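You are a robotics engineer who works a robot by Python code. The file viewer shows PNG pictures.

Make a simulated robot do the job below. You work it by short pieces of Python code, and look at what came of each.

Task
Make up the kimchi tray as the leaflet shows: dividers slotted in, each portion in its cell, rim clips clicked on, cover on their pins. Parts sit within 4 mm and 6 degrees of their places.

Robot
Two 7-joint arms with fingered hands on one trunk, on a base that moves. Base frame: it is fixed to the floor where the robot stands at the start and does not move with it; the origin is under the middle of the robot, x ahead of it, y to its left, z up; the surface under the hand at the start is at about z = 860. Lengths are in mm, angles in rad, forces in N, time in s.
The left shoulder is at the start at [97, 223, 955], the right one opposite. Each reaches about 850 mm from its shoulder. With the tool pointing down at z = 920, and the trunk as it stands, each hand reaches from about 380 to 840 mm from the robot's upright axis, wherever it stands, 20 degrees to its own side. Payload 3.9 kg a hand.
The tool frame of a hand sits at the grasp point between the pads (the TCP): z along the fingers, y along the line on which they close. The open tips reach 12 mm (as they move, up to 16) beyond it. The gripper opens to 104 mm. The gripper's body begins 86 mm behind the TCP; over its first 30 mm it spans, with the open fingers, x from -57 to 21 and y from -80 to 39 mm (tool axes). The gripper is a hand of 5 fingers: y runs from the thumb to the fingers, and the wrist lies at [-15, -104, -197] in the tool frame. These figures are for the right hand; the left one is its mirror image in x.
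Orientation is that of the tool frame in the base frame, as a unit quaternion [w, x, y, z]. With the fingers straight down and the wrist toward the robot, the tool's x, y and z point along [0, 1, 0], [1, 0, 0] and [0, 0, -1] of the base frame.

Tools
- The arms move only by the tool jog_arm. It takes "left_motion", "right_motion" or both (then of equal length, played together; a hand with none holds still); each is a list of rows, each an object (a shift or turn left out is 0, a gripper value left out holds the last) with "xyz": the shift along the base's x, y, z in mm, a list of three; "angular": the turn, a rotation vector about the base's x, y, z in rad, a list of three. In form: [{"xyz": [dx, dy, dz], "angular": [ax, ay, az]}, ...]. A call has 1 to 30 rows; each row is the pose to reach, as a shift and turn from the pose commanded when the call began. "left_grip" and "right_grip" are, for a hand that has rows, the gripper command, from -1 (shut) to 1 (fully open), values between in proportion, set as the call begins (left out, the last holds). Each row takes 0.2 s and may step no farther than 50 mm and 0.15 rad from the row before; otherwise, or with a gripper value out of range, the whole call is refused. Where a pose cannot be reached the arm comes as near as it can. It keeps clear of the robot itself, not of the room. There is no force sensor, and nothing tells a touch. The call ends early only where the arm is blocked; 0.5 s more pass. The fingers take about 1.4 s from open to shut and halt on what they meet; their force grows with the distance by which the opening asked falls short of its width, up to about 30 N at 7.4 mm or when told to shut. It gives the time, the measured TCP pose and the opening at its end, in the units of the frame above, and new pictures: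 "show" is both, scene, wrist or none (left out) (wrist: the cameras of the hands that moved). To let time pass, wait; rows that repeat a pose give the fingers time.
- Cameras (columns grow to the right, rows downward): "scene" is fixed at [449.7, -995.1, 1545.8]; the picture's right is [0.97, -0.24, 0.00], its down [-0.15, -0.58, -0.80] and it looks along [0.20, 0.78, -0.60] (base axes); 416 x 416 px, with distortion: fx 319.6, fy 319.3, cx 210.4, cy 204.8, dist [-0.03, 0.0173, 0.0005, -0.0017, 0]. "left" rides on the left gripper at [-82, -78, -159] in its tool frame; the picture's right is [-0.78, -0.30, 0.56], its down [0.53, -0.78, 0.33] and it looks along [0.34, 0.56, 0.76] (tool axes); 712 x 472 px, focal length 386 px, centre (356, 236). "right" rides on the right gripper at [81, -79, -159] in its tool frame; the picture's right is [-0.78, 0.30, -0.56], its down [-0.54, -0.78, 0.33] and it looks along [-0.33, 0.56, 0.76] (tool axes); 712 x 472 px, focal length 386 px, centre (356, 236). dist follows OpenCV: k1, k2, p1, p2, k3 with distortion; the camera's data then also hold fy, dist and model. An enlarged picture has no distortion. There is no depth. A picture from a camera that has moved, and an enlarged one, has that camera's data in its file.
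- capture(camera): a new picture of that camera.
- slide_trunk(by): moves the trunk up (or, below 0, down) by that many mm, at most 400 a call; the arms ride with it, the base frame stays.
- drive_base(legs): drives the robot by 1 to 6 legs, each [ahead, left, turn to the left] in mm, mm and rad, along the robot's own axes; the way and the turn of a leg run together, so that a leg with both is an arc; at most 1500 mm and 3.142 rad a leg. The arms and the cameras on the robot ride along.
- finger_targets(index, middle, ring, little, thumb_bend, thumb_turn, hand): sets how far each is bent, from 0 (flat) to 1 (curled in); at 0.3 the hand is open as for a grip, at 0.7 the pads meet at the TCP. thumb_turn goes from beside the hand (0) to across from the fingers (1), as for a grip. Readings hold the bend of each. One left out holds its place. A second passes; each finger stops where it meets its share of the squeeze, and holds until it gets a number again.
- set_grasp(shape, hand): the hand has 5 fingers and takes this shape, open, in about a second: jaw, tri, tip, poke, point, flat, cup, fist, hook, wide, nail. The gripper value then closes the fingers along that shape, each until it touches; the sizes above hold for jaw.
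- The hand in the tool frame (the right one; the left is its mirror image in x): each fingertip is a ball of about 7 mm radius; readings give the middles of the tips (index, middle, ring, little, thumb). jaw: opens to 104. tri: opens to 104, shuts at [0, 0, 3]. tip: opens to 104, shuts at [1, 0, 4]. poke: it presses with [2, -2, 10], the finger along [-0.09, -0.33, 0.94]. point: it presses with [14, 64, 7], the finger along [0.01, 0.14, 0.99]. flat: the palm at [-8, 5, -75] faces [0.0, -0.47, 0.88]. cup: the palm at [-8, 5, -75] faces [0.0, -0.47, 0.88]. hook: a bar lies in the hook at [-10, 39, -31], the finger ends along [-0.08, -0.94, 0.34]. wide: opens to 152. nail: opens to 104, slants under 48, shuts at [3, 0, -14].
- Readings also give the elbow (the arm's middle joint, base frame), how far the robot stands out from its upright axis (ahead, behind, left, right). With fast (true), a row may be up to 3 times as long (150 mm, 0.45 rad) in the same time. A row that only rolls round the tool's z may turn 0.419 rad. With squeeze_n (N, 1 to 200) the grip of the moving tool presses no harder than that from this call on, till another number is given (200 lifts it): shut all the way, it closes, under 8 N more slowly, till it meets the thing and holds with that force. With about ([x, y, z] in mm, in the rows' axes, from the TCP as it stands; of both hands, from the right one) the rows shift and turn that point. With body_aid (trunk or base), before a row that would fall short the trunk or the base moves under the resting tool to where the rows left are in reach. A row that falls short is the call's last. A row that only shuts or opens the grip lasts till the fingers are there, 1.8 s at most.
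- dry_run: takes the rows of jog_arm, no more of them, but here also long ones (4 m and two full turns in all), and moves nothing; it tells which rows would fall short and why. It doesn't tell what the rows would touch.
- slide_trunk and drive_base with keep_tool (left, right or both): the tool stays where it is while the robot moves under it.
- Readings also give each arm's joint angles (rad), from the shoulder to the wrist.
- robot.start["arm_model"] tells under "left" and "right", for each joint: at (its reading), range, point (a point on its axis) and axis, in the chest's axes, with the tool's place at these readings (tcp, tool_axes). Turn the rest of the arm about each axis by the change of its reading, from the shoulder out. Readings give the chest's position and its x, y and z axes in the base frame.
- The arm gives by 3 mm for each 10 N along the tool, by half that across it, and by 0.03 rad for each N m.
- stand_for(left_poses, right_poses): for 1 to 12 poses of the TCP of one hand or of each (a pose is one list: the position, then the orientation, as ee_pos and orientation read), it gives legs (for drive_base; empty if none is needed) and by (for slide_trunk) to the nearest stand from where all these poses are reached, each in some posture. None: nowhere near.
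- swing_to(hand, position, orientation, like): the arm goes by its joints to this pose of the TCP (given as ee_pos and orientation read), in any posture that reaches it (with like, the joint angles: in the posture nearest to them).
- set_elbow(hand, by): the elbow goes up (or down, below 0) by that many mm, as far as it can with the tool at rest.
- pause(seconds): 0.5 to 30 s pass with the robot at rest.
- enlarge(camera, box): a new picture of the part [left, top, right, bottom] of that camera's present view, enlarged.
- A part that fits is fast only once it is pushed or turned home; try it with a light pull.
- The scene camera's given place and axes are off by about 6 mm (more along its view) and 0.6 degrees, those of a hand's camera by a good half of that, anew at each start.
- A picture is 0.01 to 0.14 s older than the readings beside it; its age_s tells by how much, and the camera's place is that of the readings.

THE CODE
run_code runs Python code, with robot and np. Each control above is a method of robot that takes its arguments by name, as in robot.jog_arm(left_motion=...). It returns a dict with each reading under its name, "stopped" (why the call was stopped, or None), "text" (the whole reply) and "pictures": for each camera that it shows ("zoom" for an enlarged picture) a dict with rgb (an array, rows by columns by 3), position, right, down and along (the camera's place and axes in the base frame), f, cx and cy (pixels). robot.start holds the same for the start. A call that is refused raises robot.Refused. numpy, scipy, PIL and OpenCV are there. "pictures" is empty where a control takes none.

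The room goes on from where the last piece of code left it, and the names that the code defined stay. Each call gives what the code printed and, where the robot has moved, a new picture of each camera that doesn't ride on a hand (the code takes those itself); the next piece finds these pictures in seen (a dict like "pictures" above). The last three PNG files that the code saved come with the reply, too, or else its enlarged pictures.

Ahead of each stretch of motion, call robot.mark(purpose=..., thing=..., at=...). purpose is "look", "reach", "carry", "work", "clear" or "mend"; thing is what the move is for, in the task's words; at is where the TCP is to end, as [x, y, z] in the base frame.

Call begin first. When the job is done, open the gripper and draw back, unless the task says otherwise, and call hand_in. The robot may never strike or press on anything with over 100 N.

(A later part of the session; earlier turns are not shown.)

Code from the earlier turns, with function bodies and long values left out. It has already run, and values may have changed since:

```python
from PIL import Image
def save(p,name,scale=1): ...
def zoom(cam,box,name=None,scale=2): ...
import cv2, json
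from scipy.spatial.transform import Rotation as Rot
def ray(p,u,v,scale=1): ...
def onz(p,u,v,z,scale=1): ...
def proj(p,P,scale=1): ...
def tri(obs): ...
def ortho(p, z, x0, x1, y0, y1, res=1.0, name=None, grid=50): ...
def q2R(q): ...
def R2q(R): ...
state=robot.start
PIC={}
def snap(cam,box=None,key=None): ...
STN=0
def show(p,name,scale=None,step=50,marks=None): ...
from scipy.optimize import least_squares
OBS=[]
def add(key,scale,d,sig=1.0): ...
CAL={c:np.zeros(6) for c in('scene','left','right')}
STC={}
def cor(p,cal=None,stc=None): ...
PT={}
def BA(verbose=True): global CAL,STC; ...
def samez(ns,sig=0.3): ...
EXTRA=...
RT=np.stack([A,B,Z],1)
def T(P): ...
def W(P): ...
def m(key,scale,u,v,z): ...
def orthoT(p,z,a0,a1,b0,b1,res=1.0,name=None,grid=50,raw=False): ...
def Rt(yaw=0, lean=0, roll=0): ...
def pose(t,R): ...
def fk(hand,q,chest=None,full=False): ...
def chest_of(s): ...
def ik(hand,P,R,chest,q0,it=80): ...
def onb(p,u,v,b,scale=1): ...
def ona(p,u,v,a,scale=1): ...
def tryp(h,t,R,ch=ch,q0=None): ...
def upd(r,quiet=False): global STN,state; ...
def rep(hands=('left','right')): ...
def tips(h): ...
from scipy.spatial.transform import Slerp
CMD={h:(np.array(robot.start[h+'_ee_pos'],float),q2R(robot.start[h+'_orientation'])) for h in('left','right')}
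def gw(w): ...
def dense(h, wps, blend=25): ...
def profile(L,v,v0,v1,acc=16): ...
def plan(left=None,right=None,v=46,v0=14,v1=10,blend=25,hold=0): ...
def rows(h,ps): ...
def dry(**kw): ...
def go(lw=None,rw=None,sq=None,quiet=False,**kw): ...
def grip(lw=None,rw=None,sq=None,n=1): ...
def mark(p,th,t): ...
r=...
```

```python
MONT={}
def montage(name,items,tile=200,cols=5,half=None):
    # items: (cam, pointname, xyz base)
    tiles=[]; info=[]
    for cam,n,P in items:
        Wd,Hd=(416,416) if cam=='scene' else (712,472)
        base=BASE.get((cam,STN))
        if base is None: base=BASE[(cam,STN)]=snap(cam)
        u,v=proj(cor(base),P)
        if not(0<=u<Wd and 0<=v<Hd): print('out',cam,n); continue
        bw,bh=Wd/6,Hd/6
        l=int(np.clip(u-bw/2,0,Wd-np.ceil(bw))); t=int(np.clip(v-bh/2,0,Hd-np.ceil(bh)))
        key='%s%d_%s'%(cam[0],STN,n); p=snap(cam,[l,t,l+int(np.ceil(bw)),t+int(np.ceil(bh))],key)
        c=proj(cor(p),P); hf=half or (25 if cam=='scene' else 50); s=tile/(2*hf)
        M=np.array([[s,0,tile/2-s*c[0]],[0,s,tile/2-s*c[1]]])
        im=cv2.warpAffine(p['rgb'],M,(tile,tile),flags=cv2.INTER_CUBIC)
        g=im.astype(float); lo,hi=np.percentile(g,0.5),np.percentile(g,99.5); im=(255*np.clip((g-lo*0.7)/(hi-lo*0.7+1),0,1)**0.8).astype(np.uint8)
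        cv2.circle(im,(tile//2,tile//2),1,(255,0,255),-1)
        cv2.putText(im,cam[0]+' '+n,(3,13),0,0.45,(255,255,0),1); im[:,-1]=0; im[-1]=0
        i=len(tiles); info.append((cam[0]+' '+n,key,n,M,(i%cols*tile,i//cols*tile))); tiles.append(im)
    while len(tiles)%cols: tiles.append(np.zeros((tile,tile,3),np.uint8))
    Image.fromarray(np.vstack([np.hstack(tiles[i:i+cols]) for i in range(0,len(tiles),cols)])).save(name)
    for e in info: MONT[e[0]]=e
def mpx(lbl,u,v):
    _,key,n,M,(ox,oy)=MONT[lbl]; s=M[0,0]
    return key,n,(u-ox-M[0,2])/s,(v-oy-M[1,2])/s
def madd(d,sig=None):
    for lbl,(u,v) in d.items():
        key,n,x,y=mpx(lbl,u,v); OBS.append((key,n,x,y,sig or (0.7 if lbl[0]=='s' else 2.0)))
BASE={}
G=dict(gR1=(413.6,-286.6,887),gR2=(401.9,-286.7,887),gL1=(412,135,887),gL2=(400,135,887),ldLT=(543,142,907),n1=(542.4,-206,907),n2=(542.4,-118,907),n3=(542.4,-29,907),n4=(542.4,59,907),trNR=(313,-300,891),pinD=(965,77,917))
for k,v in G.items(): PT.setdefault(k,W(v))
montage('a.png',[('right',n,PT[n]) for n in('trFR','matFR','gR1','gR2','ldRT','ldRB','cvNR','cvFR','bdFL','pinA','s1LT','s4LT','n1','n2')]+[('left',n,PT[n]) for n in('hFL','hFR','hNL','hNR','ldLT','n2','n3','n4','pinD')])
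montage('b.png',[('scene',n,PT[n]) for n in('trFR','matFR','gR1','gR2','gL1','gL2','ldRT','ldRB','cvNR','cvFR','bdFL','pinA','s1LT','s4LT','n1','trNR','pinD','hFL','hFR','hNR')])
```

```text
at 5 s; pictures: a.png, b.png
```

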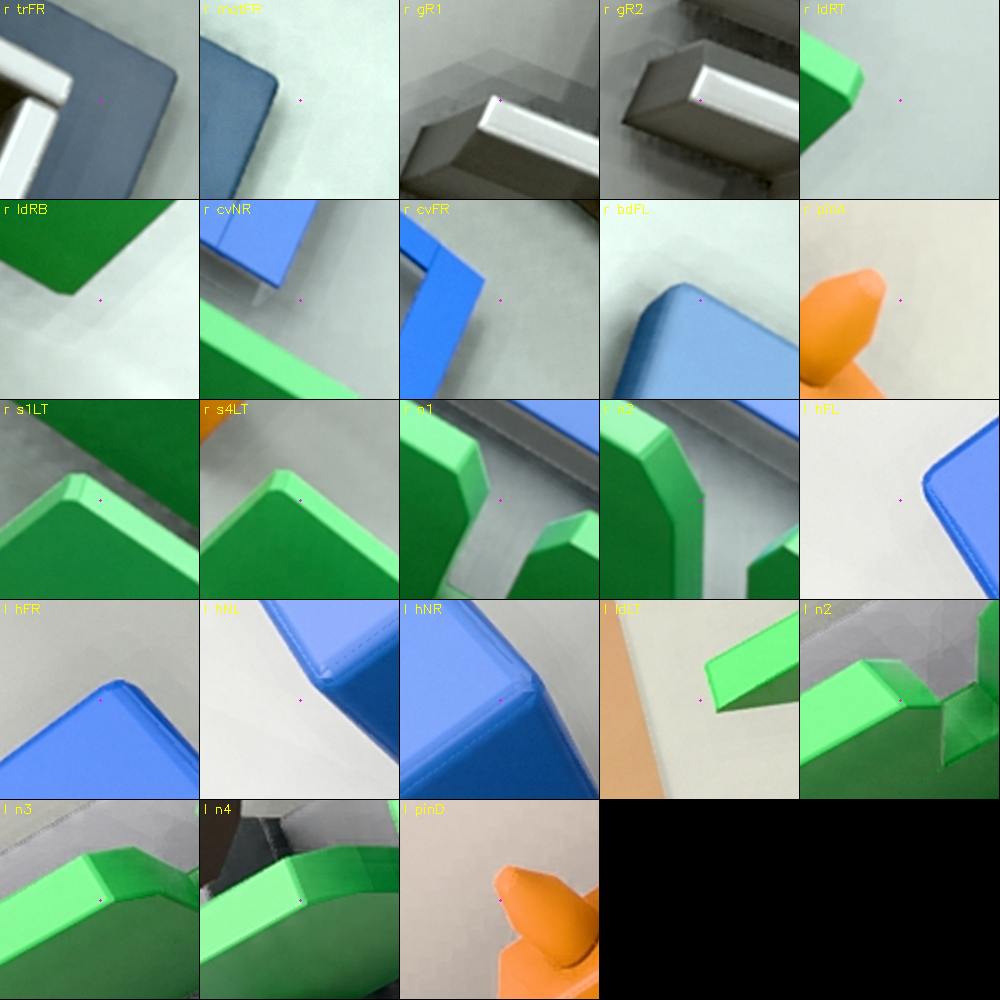

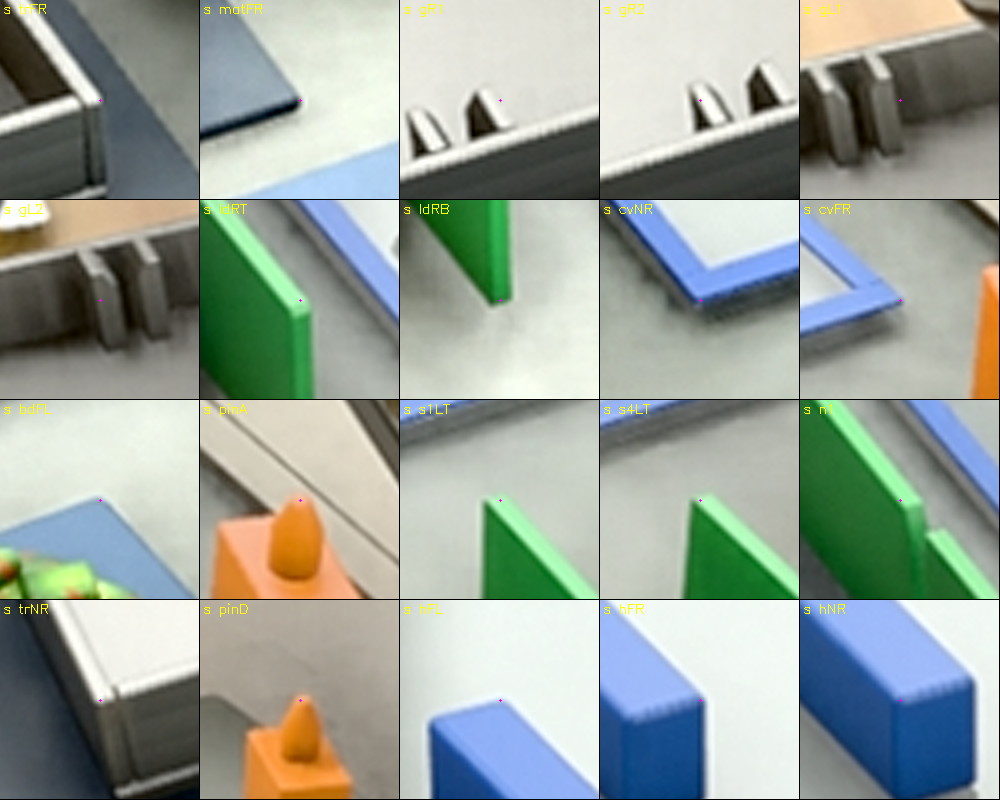

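```python
madd({'r trFR':(73,79),'r matFR':(278,80),'r gR1':(494,96),'r gR2':(690,98),'r ldRT':(858,82),'r ldRB':(71,294),'r cvNR':(279,287),'r cvFR':(485,280),'r bdFL':(686,284),'r pinA':(873,277),'r s1LT':(76,477),'r s4LT':(282,473),'r n1':(461,469),'r n2':(644,455),
'l hFL':(925,480),'l hFR':(120,681),'l hNL':(323,678),'l hNR':(533,683),'l ldLT':(711,688),'l n2':(903,705),'l n3':(113,903),'l n4':(305,904),'l pinD':(506,872),
's gR1':(487,90),'s gR2':(689,85),'s gL1':(888,70),'s gL2':(92,274),'s n1':(906,507),'s pinD':(303,698),'s trNR':(100,699),'s trFR':(100,100),'s ldRT':(301,305),'s cvNR':(701,301),'s cvFR':(901,300),'s pinA':(299,499)})
add('r0e',1.5,dict(gR1=(218,232),gR2=(137,361)),2)
add('s0a',2,dict(ldLT=(420,82),trFL=(346,117)))
add('l0a',1.5,dict(n2=(777,603)),1.5)
EXTRA.append(samez(['ldRT','ldLT','n1','n2'],0.4))
BA()
for n in PT: print(n,T(PT[n]).round(1),end='; ')
def mo(n,z,cam=None):
    return [T(onz(cor(PIC[o[0]]),o[2],o[3],z)).round(1) for o in OBS if o[1]==n and(cam is None or PIC[o[0]]['cam']==cam)]
zg=PT['gR1'][2]
print();print(mo('gL1',zg),mo('gL2',zg),mo('gR1',zg),mo('gR2',zg),mo('trNR',PT['trFR'][2]),mo('trFL',PT['trFR'][2]),mo('n3',PT['n2'][2]),mo('n4',PT['n2'][2]))
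```

```text
cost 31.819721078983456 {'scene': array([ 1.3,  1.8, -4.3, -2.3, 10.9, -3.4]), 'left': array([-2.4,  0.4,  4.6,  1.9,  2.2, -1.6]), 'right': array([ 0.8,  1.4, -1. , -1.8, -0.6, -3.3])}
B1 [ 905.6 -398.2  903.7] [('s0e', 2.2), ('r0d', 18.9)]
B3 [ 923.3 -422.6  901.5] [('s0e', 0.4), ('r0d', 1.3)]
B4 [ 911.2 -425.2  901.3] [('s0e', 0.2), ('r0d', 0.8)]
bdFL [ 648.4 -179.5  872.3] [('r0c', 1.0), ('s0b', 0.4), ('r3_bdFL', 0.9)]
bdNL [ 410.6 -247.8  872.2] [('s0a', 0.6), ('r0b', 0.3)]
cvFR [834.7 -93.4 869.2] [('s0b', 0.4), ('l0b', 0.9), ('r3_cvFR', 1.0), ('s3_cvFR', 0.0)]
cvNR [ 630.5 -145.2  869.2] [('s0a', 1.4), ('r0c', 1.1), ('s0b', 0.4), ('r3_cvNR', 1.6), ('s3_cvNR', 0.4)]
gR1 [ 470.2 -179.3  887.6] [('r3_gR1', 1.9), ('s3_gR1', 0.7), ('r0e', 0.7)]
gR2 [ 458.8 -182.2  887.8] [('r3_gR2', 0.6), ('s3_gR2', 0.4), ('r0e', 1.0)]
hFL [673.8 139.  890.6] [('s0a', 0.1), ('l0a', 0.5), ('l3_hFL', 0.4)]
hFR [693.   63.7 890.6] [('s0a', 0.2), ('l0a', 0.7), ('l3_hFR', 0.6)]
hNL [660.5 135.4 890.6] [('s0a', 0.3), ('l0a', 0.6), ('l3_hNL', 0.6)]
hNR [679.9  60.4 890.5] [('s0a', 1.0), ('l0a', 1.5), ('l3_hNR', 0.8)]
ldLT [494.7 274.2 902.5] [('l3_ldLT', 0.2), ('s0a', 0.7)]
ldRB [ 600.8 -155.4  871.6] [('s0a', 1.6), ('r0c', 1.3), ('r3_ldRB', 2.1)]
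ldRT [ 602.1 -154.8  902.4] [('s0a', 0.9), ('r0c', 1.7), ('r3_ldRT', 2.0), ('s3_ldRT', 0.1)]
matFR [ 576.6 -178.3  867.4] [('s0a', 0.3), ('r0c', 0.2), ('r3_matFR', 0.2)]
n1 [578.7 -66.4 902.3] [('r3_n1', 0.4), ('s3_n1', 0.4)]
n2 [556.8  20.7 902.6] [('r3_n2', 0.6), ('l3_n2', 0.3), ('l0a', 0.7)]
pinA [ 837.2 -147.   914.9] [('s0b', 0.4), ('l0b', 1.3), ('r3_pinA', 1.2), ('s3_pinA', 0.1)]
pinB [ 914.1 -410.3  914.2] [('s0e', 0.1), ('r0d', 0.4)]
pinC [1073.9 -395.2  913.8] [('s0e', 0.2), ('r0d', 0.7)]
pinD [921.7 310.7 915.8] [('l3_pinD', 0.0), ('s3_pinD', 0.0)]
s1LT [ 685.6 -192.3  901. ] [('r0c', 1.2), ('s0b', 1.0), ('r0a', 0.1), ('r3_s1LT', 1.2)]
s1RB [ 728.7 -367.2  869.8] [('s0b', 1.1), ('r0a', 1.3)]
s1RT [ 728.9 -366.7  900.9] [('s0b', 0.4), ('r0a', 0.5)]
s2LT [ 720.  -183.9  901. ] [('s0b', 0.7), ('r0a', 0.8)]
s2RT [ 763.8 -357.9  900.9] [('s0b', 0.1), ('r0a', 0.2)]
s3LT [ 754.6 -174.5  900.9] [('s0b', 0.5), ('l0b', 0.4)]
s3RT [ 798.5 -349.1  900.9] [('s0b', 0.4), ('r0a', 0.3)]
s4LT [ 789.6 -166.   901. ] [('s0b', 0.4), ('l0b', 1.6), ('r3_s4LT', 1.8)]
s4RT [ 832.8 -340.7  900.9] [('s0b', 0.2), ('r0a', 0.3)]
trFR [ 559.  -170.   887.9] [('s0a', 1.0), ('r0c', 0.7), ('r3_trFR', 0.2), ('s3_trFR', 0.1)]
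bdFL [ 585.4 -331.6  872.3]; bdNL [ 338.1 -340.1  872.2]; cvFR [ 787.  -293.3  869.2]; cvNR [ 576.3 -293.9  869.2]; hFL [687.4 -28.7 890.6]; hFR [ 687.7 -106.5  890.6]; hNL [673.6 -29.  890.6]; hNR [ 674.2 -106.4  890.5]; ldRB [ 545.1 -296.6  871.6]; ldRT [ 546.5 -296.4  902.4]; matFR [ 516.1 -312.9  867.4]; pinA [ 776.5 -345.8  914.9]; s1LT [ 618.4 -353.   901. ]; s1RB [ 617.8 -533.1  869.8]; s1RT [ 618.1 -532.7  900.9]; s2LT [ 653.8 -353.2  901. ]; s2RT [ 654.1 -532.6  900.9]; s3LT [ 689.7 -352.5  900.9]; s3RT [ 689.8 -532.5  900.9]; s4LT [ 725.7 -352.7  901. ]; s4RT [ 725.2 -532.6  900.9]; trFR [ 501.1 -300.6  887.9]; B1 [ 781.8 -606.2  903.7]; B3 [ 793.1 -634.1  901.5]; B4 [ 780.7 -633.7  901.3]; pinB [ 787.2 -619.9  914.2]; pinC [ 945.9 -644.1  913.8]; gR1 [ 412.6 -288.1  887.6]; gR2 [ 400.9 -288.2  887.8]; gL1 [412. 135. 887.]; gL2 [400. 135. 887.]; ldLT [546.5 145.9 902.5]; n1 [ 545.2 -204.9  902.3]; n2 [ 545.2 -115.1  902.6]; n3 [542.4 -29.  907. ]; n4 [542.4  59.  907. ]; trNR [ 313. -300.  891.]; pinD [969.5  77.7 915.8]; 
[array([412.7, 142.6, 887.6])] [array([400.9, 140.8, 887.6])] [array([ 412.8, -288.2,  887.6]), array([ 412.2, -288.3,  887.6]), array([ 412.5, -288.1,  887.6])] [array([ 400.9, -288.2,  887.6]), array([ 401.1, -287.5,  887.6]), array([ 400.9, -288.2,  887.6])] [array([ 313. , -300.1,  887.9])] [array([499. , 150.5, 887.9])] [array([545. , -25.9, 902.6])] [array([545.1,  63.2, 902.6])]
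at 5 s; pictures: none, as the robot has not moved
```

```python
def tipsW(h): return np.array(state[h+'_fingertips'])@q2R(state[h+'_orientation']).T+np.array(state[h+'_ee_pos'])
ims=[]
for h,box in(('left',[290,225,440,400]),('right',[270,225,420,400])):
    p=snap(h,box,h[0]+'tips%d'%STN); c=cor(p); im=cv2.resize(p['rgb'],None,fx=2,fy=2,interpolation=cv2.INTER_CUBIC)
    for i in(0,1,4):
        P=tipsW(h)[i]; u,v=proj(c,P,2); rr=7*p['f']*2/np.linalg.norm(P-c['position'])
        cv2.circle(im,(int(u),int(v)),int(rr),(255,0,255),1)
    ims.append(im[:,400:1000])
Image.fromarray(np.hstack(ims)).save('a.png')
```

```text
at 5 s; pictures: a.png
```

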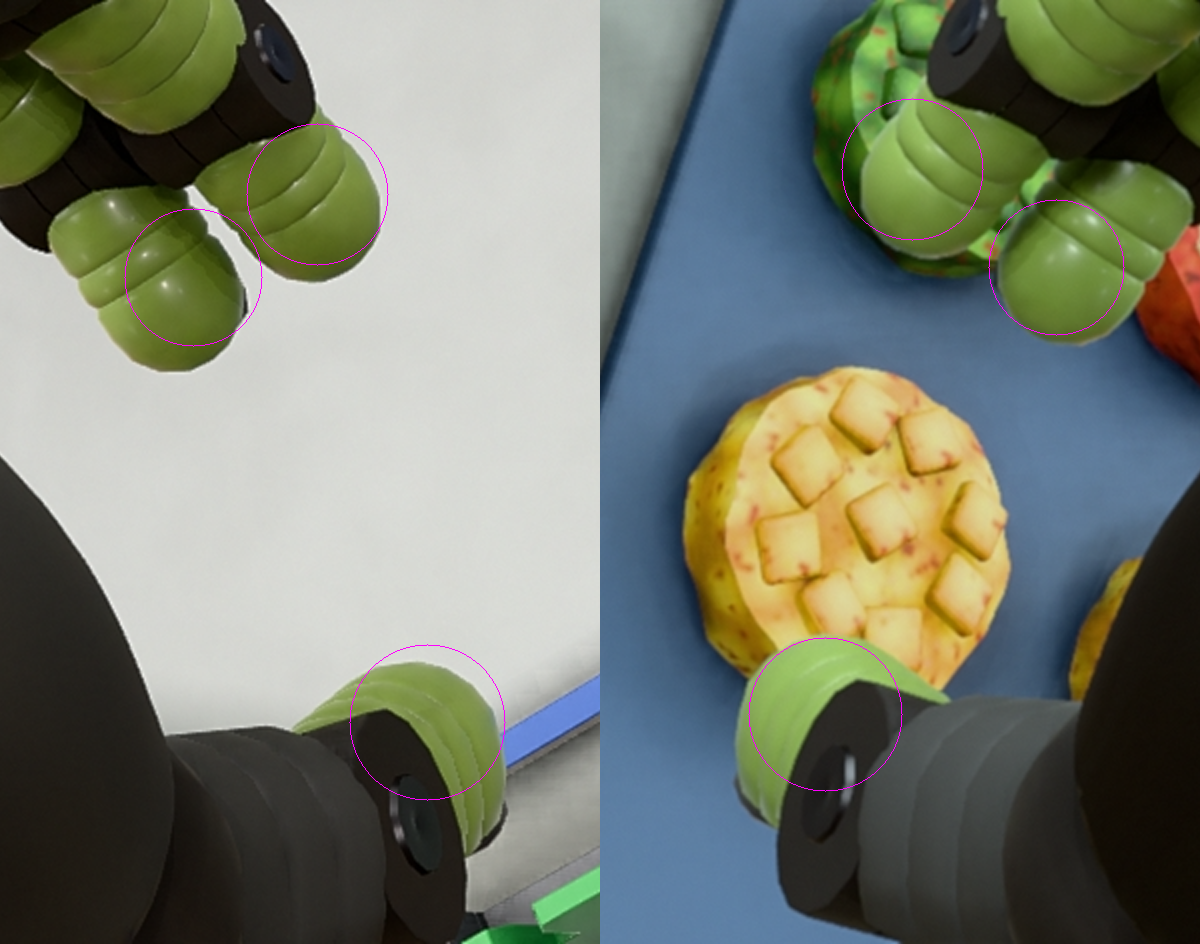

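```python
TIPOBS=[]
for h,ox,d in(('left',400,{0:(310,212),1:(174,302),4:(420,740)}),('right',-200,{0:(930,187),1:(1068,277),4:(815,716)})):
    for i,(u,v) in d.items():
        TIPOBS.append((h[0]+'tips%d'%STN,tipsW(h)[i],(u+ox+0.5)/2-0.5,(v+0.5)/2-0.5))
def tipres(D,cal,stc):
    return np.concatenate([(proj(cor(PIC[k],cal,{}),P)-(u,v))/(PIC[k]['f']/195*0.9) for k,P,u,v in TIPOBS])
EXTRA.append(tipres)
OBS[:]=[o for o in OBS if o[1]!='B1']
BA(False); print(CAL)
for n in('ldRT','ldLT','n1','n2','gR1','gR2','trFR','matFR'): print(n,T(PT[n]).round(1),end='; ')
print()
aL=(T(PT['ldRT'])[0]+T(PT['ldLT'])[0])/2
mark('reach','long divider',(aL,-253,898))
go(left=[((aL+2,22,970),Rt()),((aL,25,935),None)],right=[((aL-10,-257,975),Rt()),((aL,-253,935),None)])
show(snap('left',None,'l2'),'a.png'); show(snap('right',None,'r2'),'b.png')
montage('c.png',[('right',n,PT[n]) for n in('ldRT','ldRB','cvNR','cvFR','pinA','s4LT','s3LT','n1','trFR')]+[('left',n,PT[n]) for n in('hFL','hFR','hNL','hNR','pinD')]+[('left','n3',W((546,-26,902.5)))])
```

```text
{'scene': array([ 1.35,  2.72, -3.17, -2.06, 11.72, -2.76]), 'left': array([-1.68, -0.83,  5.54,  2.13,  2.19, -0.26]), 'right': array([ 0.57,  1.04,  0.25, -2.22, -0.2 , -2.97])}
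ldRT [ 547.3 -296.9  901.7]; ldLT [547.8 145.3 901.7]; n1 [ 546.1 -205.4  901.6]; n2 [ 546.2 -115.7  901.8]; gR1 [ 413.5 -288.6  886.8]; gR2 [ 401.8 -288.6  887.1]; trFR [ 501.9 -301.1  887.2]; matFR [ 516.9 -313.4  866.7]; 
left T [546.9  26.6 937.6] yaw -0.08 z-axis [   -1.     4. -1000.] w 36.5 q [ 2.36  0.74 -1.5   2.    1.4  -1.72  1.45]
right T [ 547.1 -251.7  936.2] yaw -0.08 z-axis [   -4.    -1. -1000.] w 37.4 q [ 2.36  0.66 -1.61  1.73  1.49 -1.32  0.87]
at 7 s; pictures: scene, a.png, b.png, c.png
```

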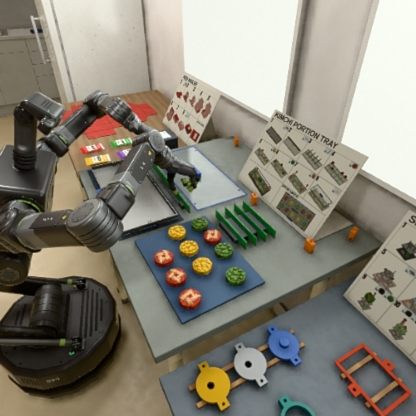

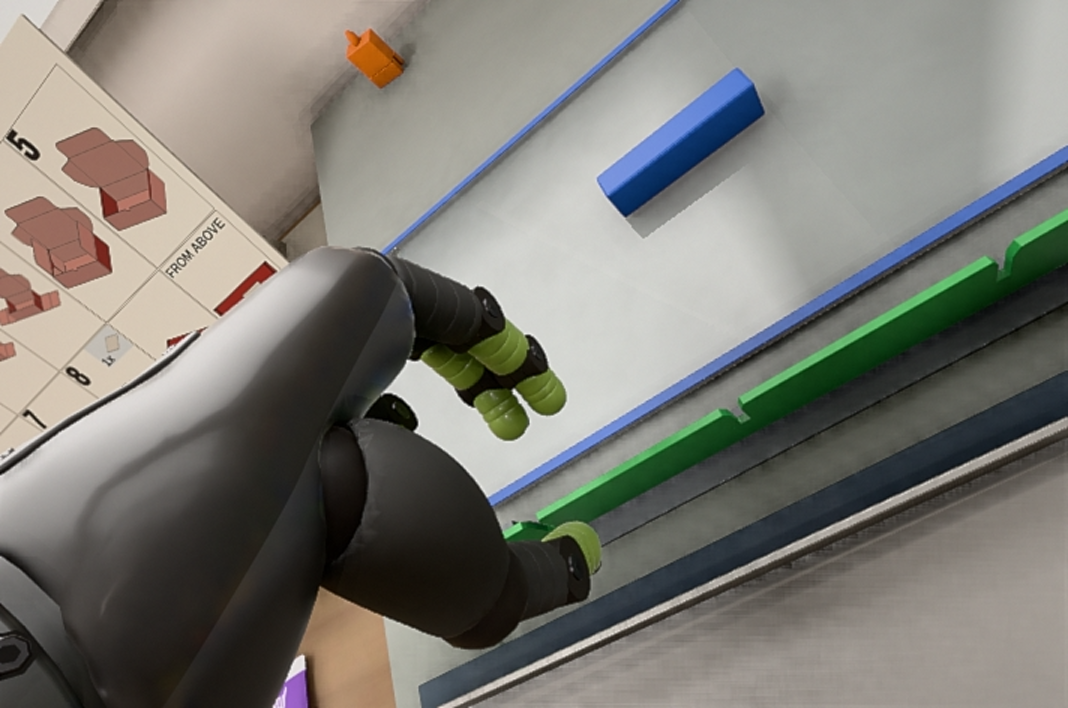

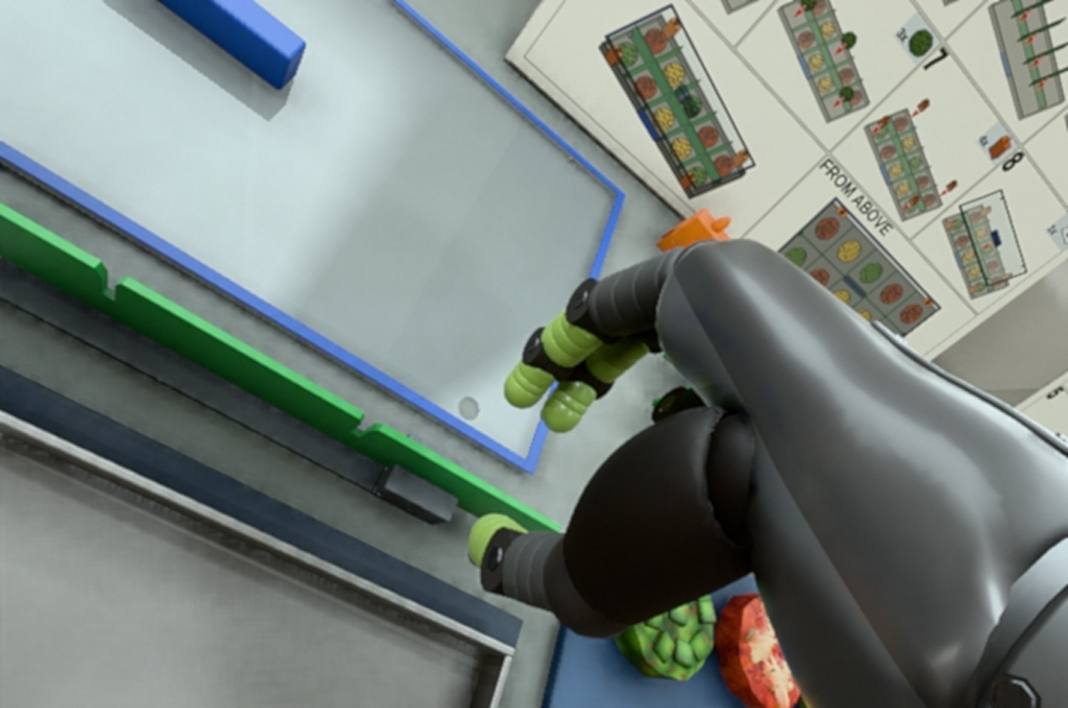

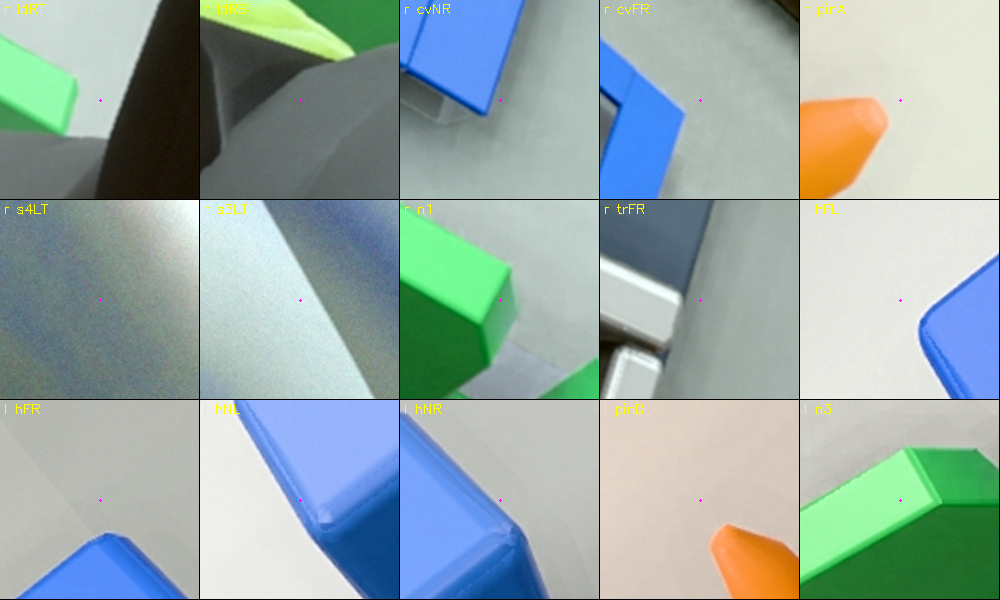

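```python
madd({'r ldRT':(72,106),'r cvNR':(485,115),'r cvFR':(685,113),'r pinA':(872,114),'r n1':(483,322),'r trFR':(682,294),'l hFL':(921,327),'l hFR':(107,535),'l hNL':(320,526),'l hNR':(514,535),'l pinD':(721,534),'l n3':(941,503)})
import inspect
STSIG=np.array([.5,.5,.5,2.5,2.5,2.5])
def BA(verbose=True):
    global CAL,STC
    names=sorted({o[1] for o in OBS})
    names=[n for n in names if len({(PIC[o[0]]['cam'],PIC[o[0]]['stn'] if PIC[o[0]]['cam']!='scene' else 0) for o in OBS if o[1]==n})>1]
    obs=[o for o in OBS if o[1] in names]
    sts=sorted({(PIC[o[0]]['cam'],PIC[o[0]]['stn']) for o in obs if PIC[o[0]]['cam']!='scene'})
    P0=[tri([ray(cor(PIC[o[0]]),o[2],o[3]) for o in obs if o[1]==n])[0] for n in names]
    x0=np.concatenate([CAL['scene'],CAL['left'],CAL['right'],np.ravel([STC.get(s,np.zeros(6)) for s in sts]),np.ravel(P0)])
    ns=18+6*len(sts); sg=[('scene',0)]+sts
    gi=np.array([0 if PIC[o[0]]['cam']=='scene' else sg.index((PIC[o[0]]['cam'],PIC[o[0]]['stn'])) for o in obs])
    pi=np.array([names.index(o[1]) for o in obs])
    Ms=[]
    for o in obs:
        p=PIC[o[0]]; U,_,Vt=np.linalg.svd(np.stack([p['right'],p['down'],p['along']],1)); Ms.append(U@Vt)
    Ms=np.array(Ms); pos=np.array([PIC[o[0]]['position'] for o in obs])
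    F=np.array([PIC[o[0]]['f'] for o in obs]); xy=np.array([((o[2]-PIC[o[0]]['cx']),(o[3]-PIC[o[0]]['cy'])) for o in obs]); sig=np.array([o[4] for o in obs])
    def unp(x): return dict(scene=x[:6],left=x[6:12],right=x[12:18]),{s:x[18+6*i:24+6*i] for i,s in enumerate(sts)},x[ns:].reshape(-1,3)
    def f(x):
        cal,stc,P=unp(x)
        C=np.array([cal['scene']]+[cal[s[0]]+stc[s] for s in sts]); Rc=Rot.from_rotvec(C[:,3:]/1000).as_matrix()
        q=np.einsum('ni,nij->nj',P[pi]-pos,Ms)-C[gi,:3]; q=np.einsum('ni,nij->nj',q,Rc[gi])
        res=[((q[:,:2]/q[:,2:]*F[:,None]-xy)/sig[:,None]).ravel()]
        res.append(cal['scene']/np.array([4,4,8,7,7,7])); res.append(cal['left']/np.array([2.3,2.3,4,4,4,4])); res.append(cal['right']/np.array([2.3,2.3,4,4,4,4]))
        for s in sts: res.append(stc[s]/STSIG)
        D=dict(zip(names,P))
        for e in EXTRA: res.append(np.atleast_1d(e(D,cal,stc)))
        return np.concatenate(res)
    s=least_squares(f,x0,loss='soft_l1',f_scale=2,max_nfev=40)
    CAL,STC,P=unp(s.x); PT.update(dict(zip(names,P)))
    print('cost %.1f'%s.cost,{k:v.round(1) for k,v in CAL.items()})
    if verbose:
        for k,v in STC.items(): print(k,v.round(1))
        for n in names:
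            print(n,T(PT[n]).round(1),[round(float(np.linalg.norm(proj(cor(PIC[o[0]]),PT[n])-o[2:4])),1) for o in obs if o[1]==n])
    return s
BA();
print(tips('left')[[0,1,4]],tips('right')[[0,1,4]])
```

```text
cost 31.8 {'scene': array([ 2.9,  3. , -5.3, -3.4, 10.9, -2.8]), 'left': array([-1.8, -0.7,  5.9,  2.3,  2.7, -0.3]), 'right': array([ 0.3,  0.7,  0.2, -4. ,  1.5, -4.3])}
('left', 0) [ 0.1 -0.  -0.   0.2  1.6 -0.6]
('left', 3) [ 0.1  0.2  0.4 -2.7 -0.1 -0.3]
('left', 4) [-0.4  0.  -0.3  2.  -0.9  0.7]
('right', 0) [-0.1 -0.  -0.   0.5  0.  -1.2]
('right', 3) [ 0.   0.3  0.3 -2.3  0.6 -0.8]
('right', 4) [ 0.2 -0.2 -0.2  0.1  1.2  0.8]
B3 [ 794.2 -636.2  899.3] [0.1, 0.5]
B4 [ 781.8 -635.8  899.2] [0.0, 0.1]
bdFL [ 586.3 -333.   869.9] [1.2, 0.4, 1.1]
bdNL [ 338.7 -341.2  869.9] [0.6, 0.3]
cvFR [ 788.2 -294.9  866.8] [0.4, 1.8, 1.2, 0.1, 1.2]
cvNR [ 577.1 -295.4  866.9] [1.5, 1.3, 0.5, 1.0, 0.6, 1.0]
gR1 [ 413.3 -289.3  885.2] [1.4, 0.6, 0.5]
gR2 [ 401.5 -289.3  885.5] [0.7, 0.4, 0.8]
hFL [689.  -29.3 887.5] [0.2, 0.5, 0.3, 0.5]
hFR [ 689.3 -107.1  887.5] [0.2, 1.3, 1.2, 1.7]
hNL [675.2 -29.6 887.5] [0.4, 0.6, 0.4, 0.4]
hNR [ 675.7 -107.2  887.4] [1.1, 1.6, 0.8, 0.7]
ldLT [547.5 145.9 899.9] [0.3, 0.8]
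ldRB [ 545.9 -297.9  869.1] [1.6, 1.1, 2.0]
ldRT [ 547.5 -297.5  899.8] [1.0, 1.9, 1.1, 0.2, 1.2]
matFR [ 516.9 -314.3  865. ] [0.3, 0.3, 0.3]
n1 [ 546.1 -205.9  899.8] [1.5, 0.4, 0.9]
n2 [ 546.1 -115.9  900. ] [0.6, 0.3, 0.5]
n3 [545.3 -27.1 903.2] [1.5, 1.1]
pinA [ 777.8 -347.4  912.3] [0.4, 2.3, 0.8, 0.2, 1.1]
pinB [ 788.4 -621.9  912. ] [0.1, 0.4]
pinC [ 947.2 -646.2  911.5] [0.0, 0.0]
pinD [971.6  77.3 912.5] [0.4, 0.0, 0.4]
s1LT [ 619.4 -354.4  898.7] [1.1, 1.0, 0.4, 1.4]
s1RB [ 618.7 -534.9  867.6] [0.9, 1.1]
s1RT [ 619.2 -534.4  898.7] [0.2, 0.2]
s2LT [ 654.8 -354.6  898.7] [0.5, 0.6]
s2RT [ 655.2 -534.3  898.7] [0.3, 0.4]
s3LT [ 690.7 -354.1  898.6] [0.6, 0.5]
s3RT [ 691.  -534.3  898.6] [0.6, 0.4]
s4LT [ 726.7 -354.3  898.7] [0.5, 1.6, 1.8]
s4RT [ 726.4 -534.4  898.6] [0.1, 0.2]
trFR [ 502.2 -301.8  885.4] [1.2, 0.3, 1.3, 0.4, 1.4]
[[572.01  18.8  933.84]
 [571.73  34.5  934.21]
 [521.12  26.37 935.12]] [[ 572.15 -241.88  932.28]
 [ 571.62 -260.38  932.7 ]
 [ 520.54 -252.3   933.42]]
at 7 s; pictures: none, as the robot has not moved
```

```python
mark('reach','long divider',(548.3,-253,895))
go(left=[((548.3,25,894),None)],right=[((548.3,-253,894.5),None)],lw=24,rw=24,v=20,v1=6)
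print(tips('left')[[0,1,4]],tips('right')[[0,1,4]])
grip(lw=0,rw=0,sq=20)
print(tips('left')[[0,1,4]],tips('right')[[0,1,4]]); print(state['left_fingertips'],state['right_fingertips'])
show(snap('left',[250,200,500,400]),'a.png'); show(snap('right',[212,200,462,400]),'b.png'); show(snap('scene',[135,160,205,230]),'c.png')
```

```text
left T [548.4  27.1 895.4] yaw -0.08 z-axis [   -1.     4. -1000.] w 23.7 q [ 2.28  0.76 -1.54  2.07  1.31 -1.68  1.5 ]
right T [ 547.  -251.5  896.6] yaw -0.08 z-axis [   -4.    -1. -1000.] w 22.0 q [ 2.3   0.68 -1.66  1.79  1.41 -1.26  0.93]
[[566.86  18.27 891.75]
 [567.19  34.97 891.42]
 [528.68  27.72 893.12]] [[ 566.19 -242.25  891.61]
 [ 565.47 -260.35  892.73]
 [ 527.59 -251.89  893.59]]
left T [549.6  29.8 895.1] yaw 0.17 z-axis [    0.     3. -1000.] w 0.0 q [ 2.28  0.76 -1.54  2.07  1.31 -1.68  1.5 ]
right T [ 548.1 -251.   897. ] yaw -0.24 z-axis [   -2.    -1. -1000.] w 0.0 q [ 2.3   0.68 -1.66  1.79  1.41 -1.26  0.93]
[[552.71  17.49 891.27]
 [552.85  35.39 891.42]
 [540.97  28.85 892.39]] [[ 553.21 -240.99  892.48]
 [ 552.93 -258.99  893.7 ]
 [ 540.47 -251.13  895.31]]
[[-12.3, 3.1, 3.8], [5.6, 3.3, 3.7], [24.0, -8.2, -61.9], [36.2, -8.3, -67.0], [-0.9, -8.6, 2.7]] [[10.0, 5.1, 4.5], [-8.0, 4.9, 3.3], [-23.5, -7.4, -62.4], [-36.8, -7.9, -68.1], [-0.2, -7.6, 1.7]]
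at 10 s; pictures: scene, a.png, b.png, c.png
```

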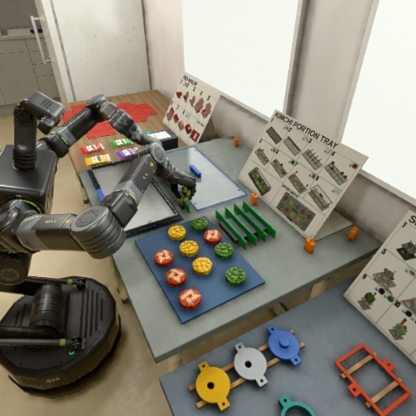

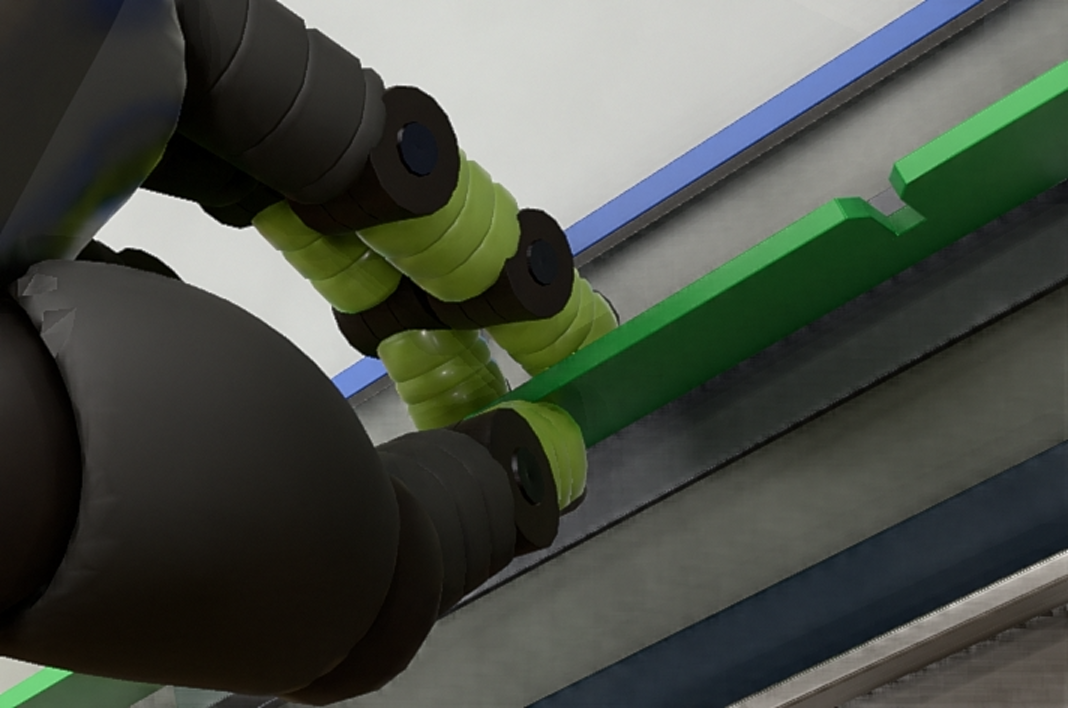

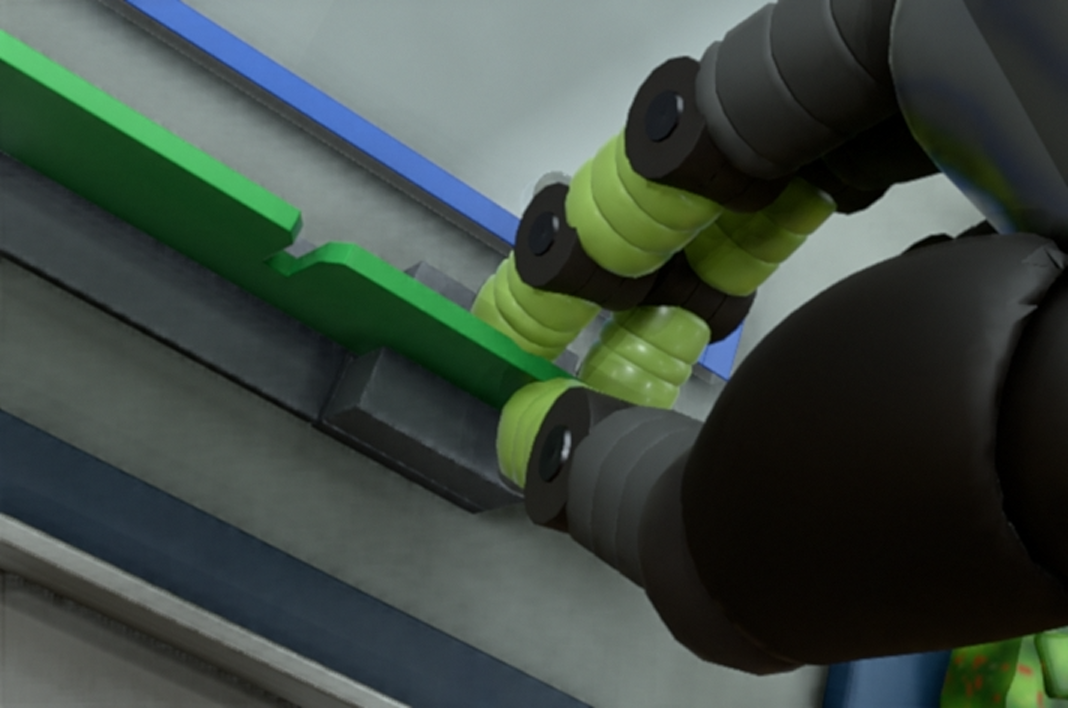

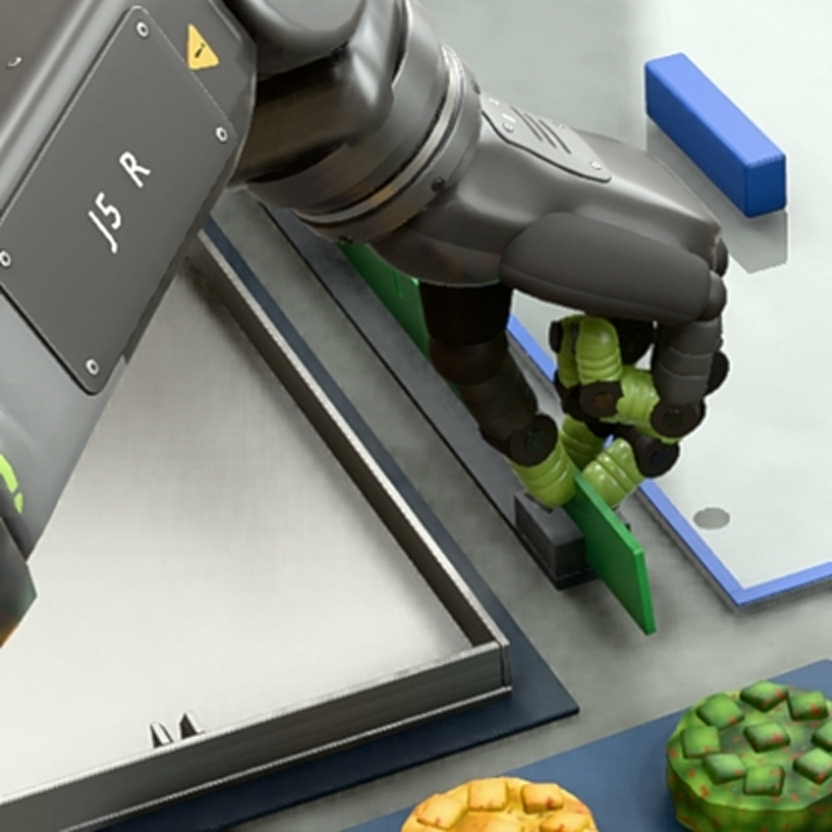

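```python
def cmdT(h): return T(CMD[h][0])
def rel(h,d): return tuple(cmdT(h)+np.array(d,float))
p=snap('scene',[160,190,200,230],'s_ld0'); show(p,'a.png',marks=[proj(cor(p),PT[n]) for n in('ldRT','ldRB')])
mark('carry','long divider',(408,-253,894))
da=407.5-547.5
go(left=[(rel('left',(0,0,45)),None,15),(rel('left',(da,0,45)),None,12),(rel('left',(da,0,27)),None)],right=[(rel('right',(0,0,45)),None,15),(rel('right',(da,0,45)),None,12),(rel('right',(da,0,27)),None)],v=30,v0=8,v1=6)
print(tips('left')[[0,1,4]],tips('right')[[0,1,4]])
p=snap('scene',[115,180,185,250],'s_ld1'); show(p,'b.png')
Image.fromarray(np.vstack([snap('left',None,'l3')['rgb'],snap('right',None,'r3')['rgb']])).save('c.png')
```

```text
left T [406.9  27.6 923.7] yaw 0.01 z-axis [   -1.     4. -1000.] w 0.0 q [ 2.53  0.69 -1.46  2.38  1.68 -1.8   1.89]
right T [ 408.2 -252.7  925.4] yaw -0.40 z-axis [   -2.    -1. -1000.] w 0.0 q [ 2.47  0.92 -1.57  2.23  1.56 -1.42  1.11]
[[410.96  18.47 920.26]
 [410.16  33.17 920.02]
 [398.56  26.66 921.6 ]] [[ 412.06 -239.88  921.88]
 [ 413.42 -259.59  922.7 ]
 [ 399.99 -249.9   922.91]]
at 12 s; pictures: scene, a.png, b.png, c.png
```

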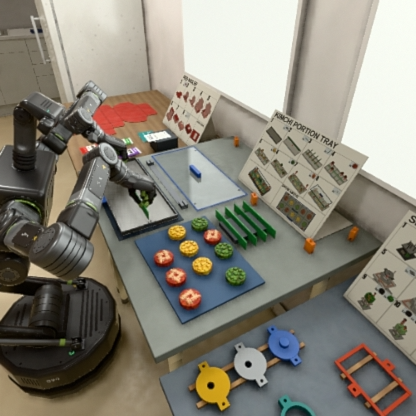

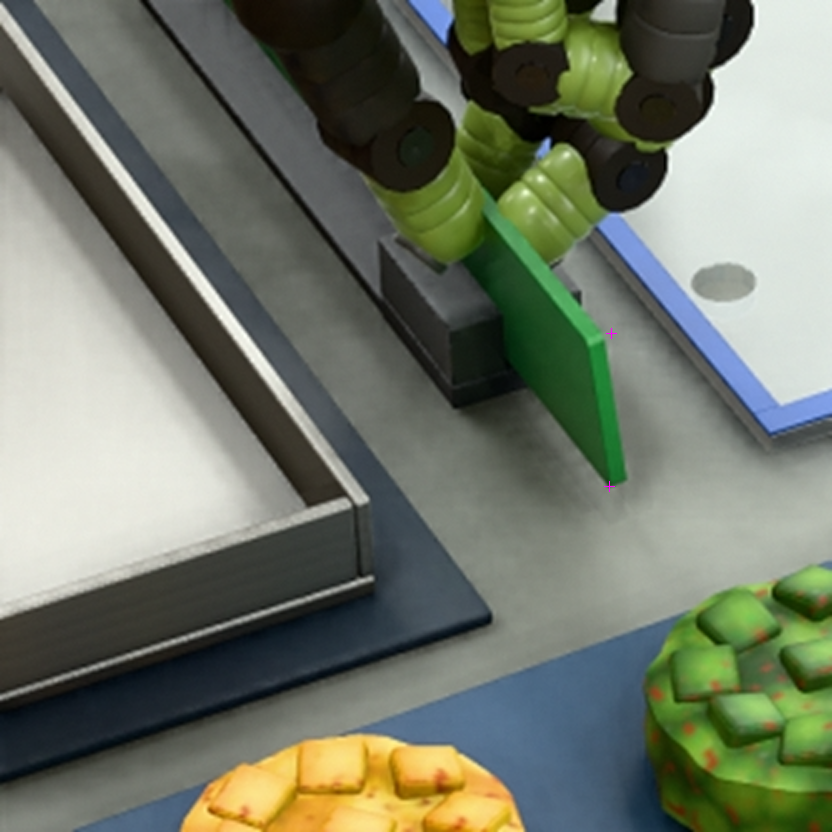

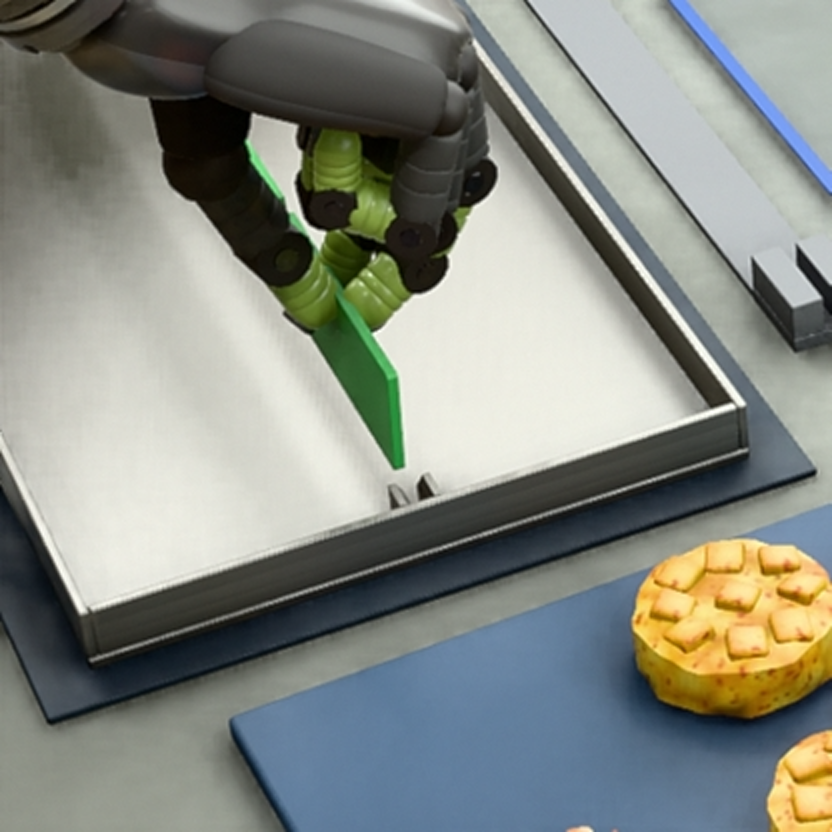

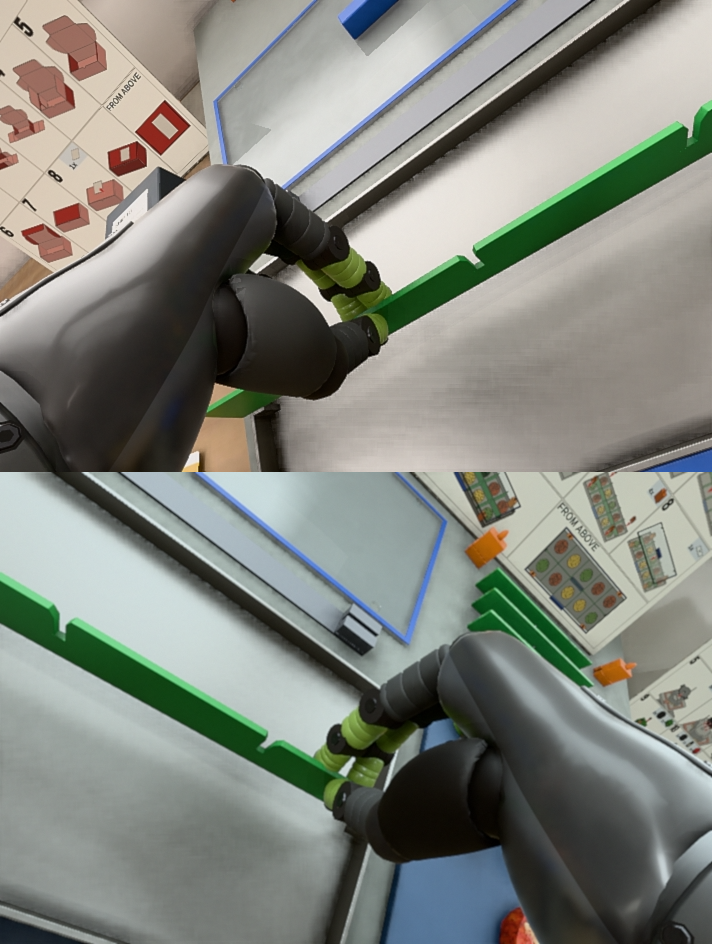

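```python
p=snap('left',[190,375,310,455],'l3z'); 
im=(255*(p['rgb']/255.)**0.6).astype(np.uint8); show(dict(p,rgb=im),'a.png')
p=snap('scene',[135,200,165,230],'s_ld2'); show(p,'b.png')
p=snap('left',[440,80,712,290],'l3y'); show(p,'c.png')
```

```text
at 12 s; pictures: a.png, b.png, c.png
```

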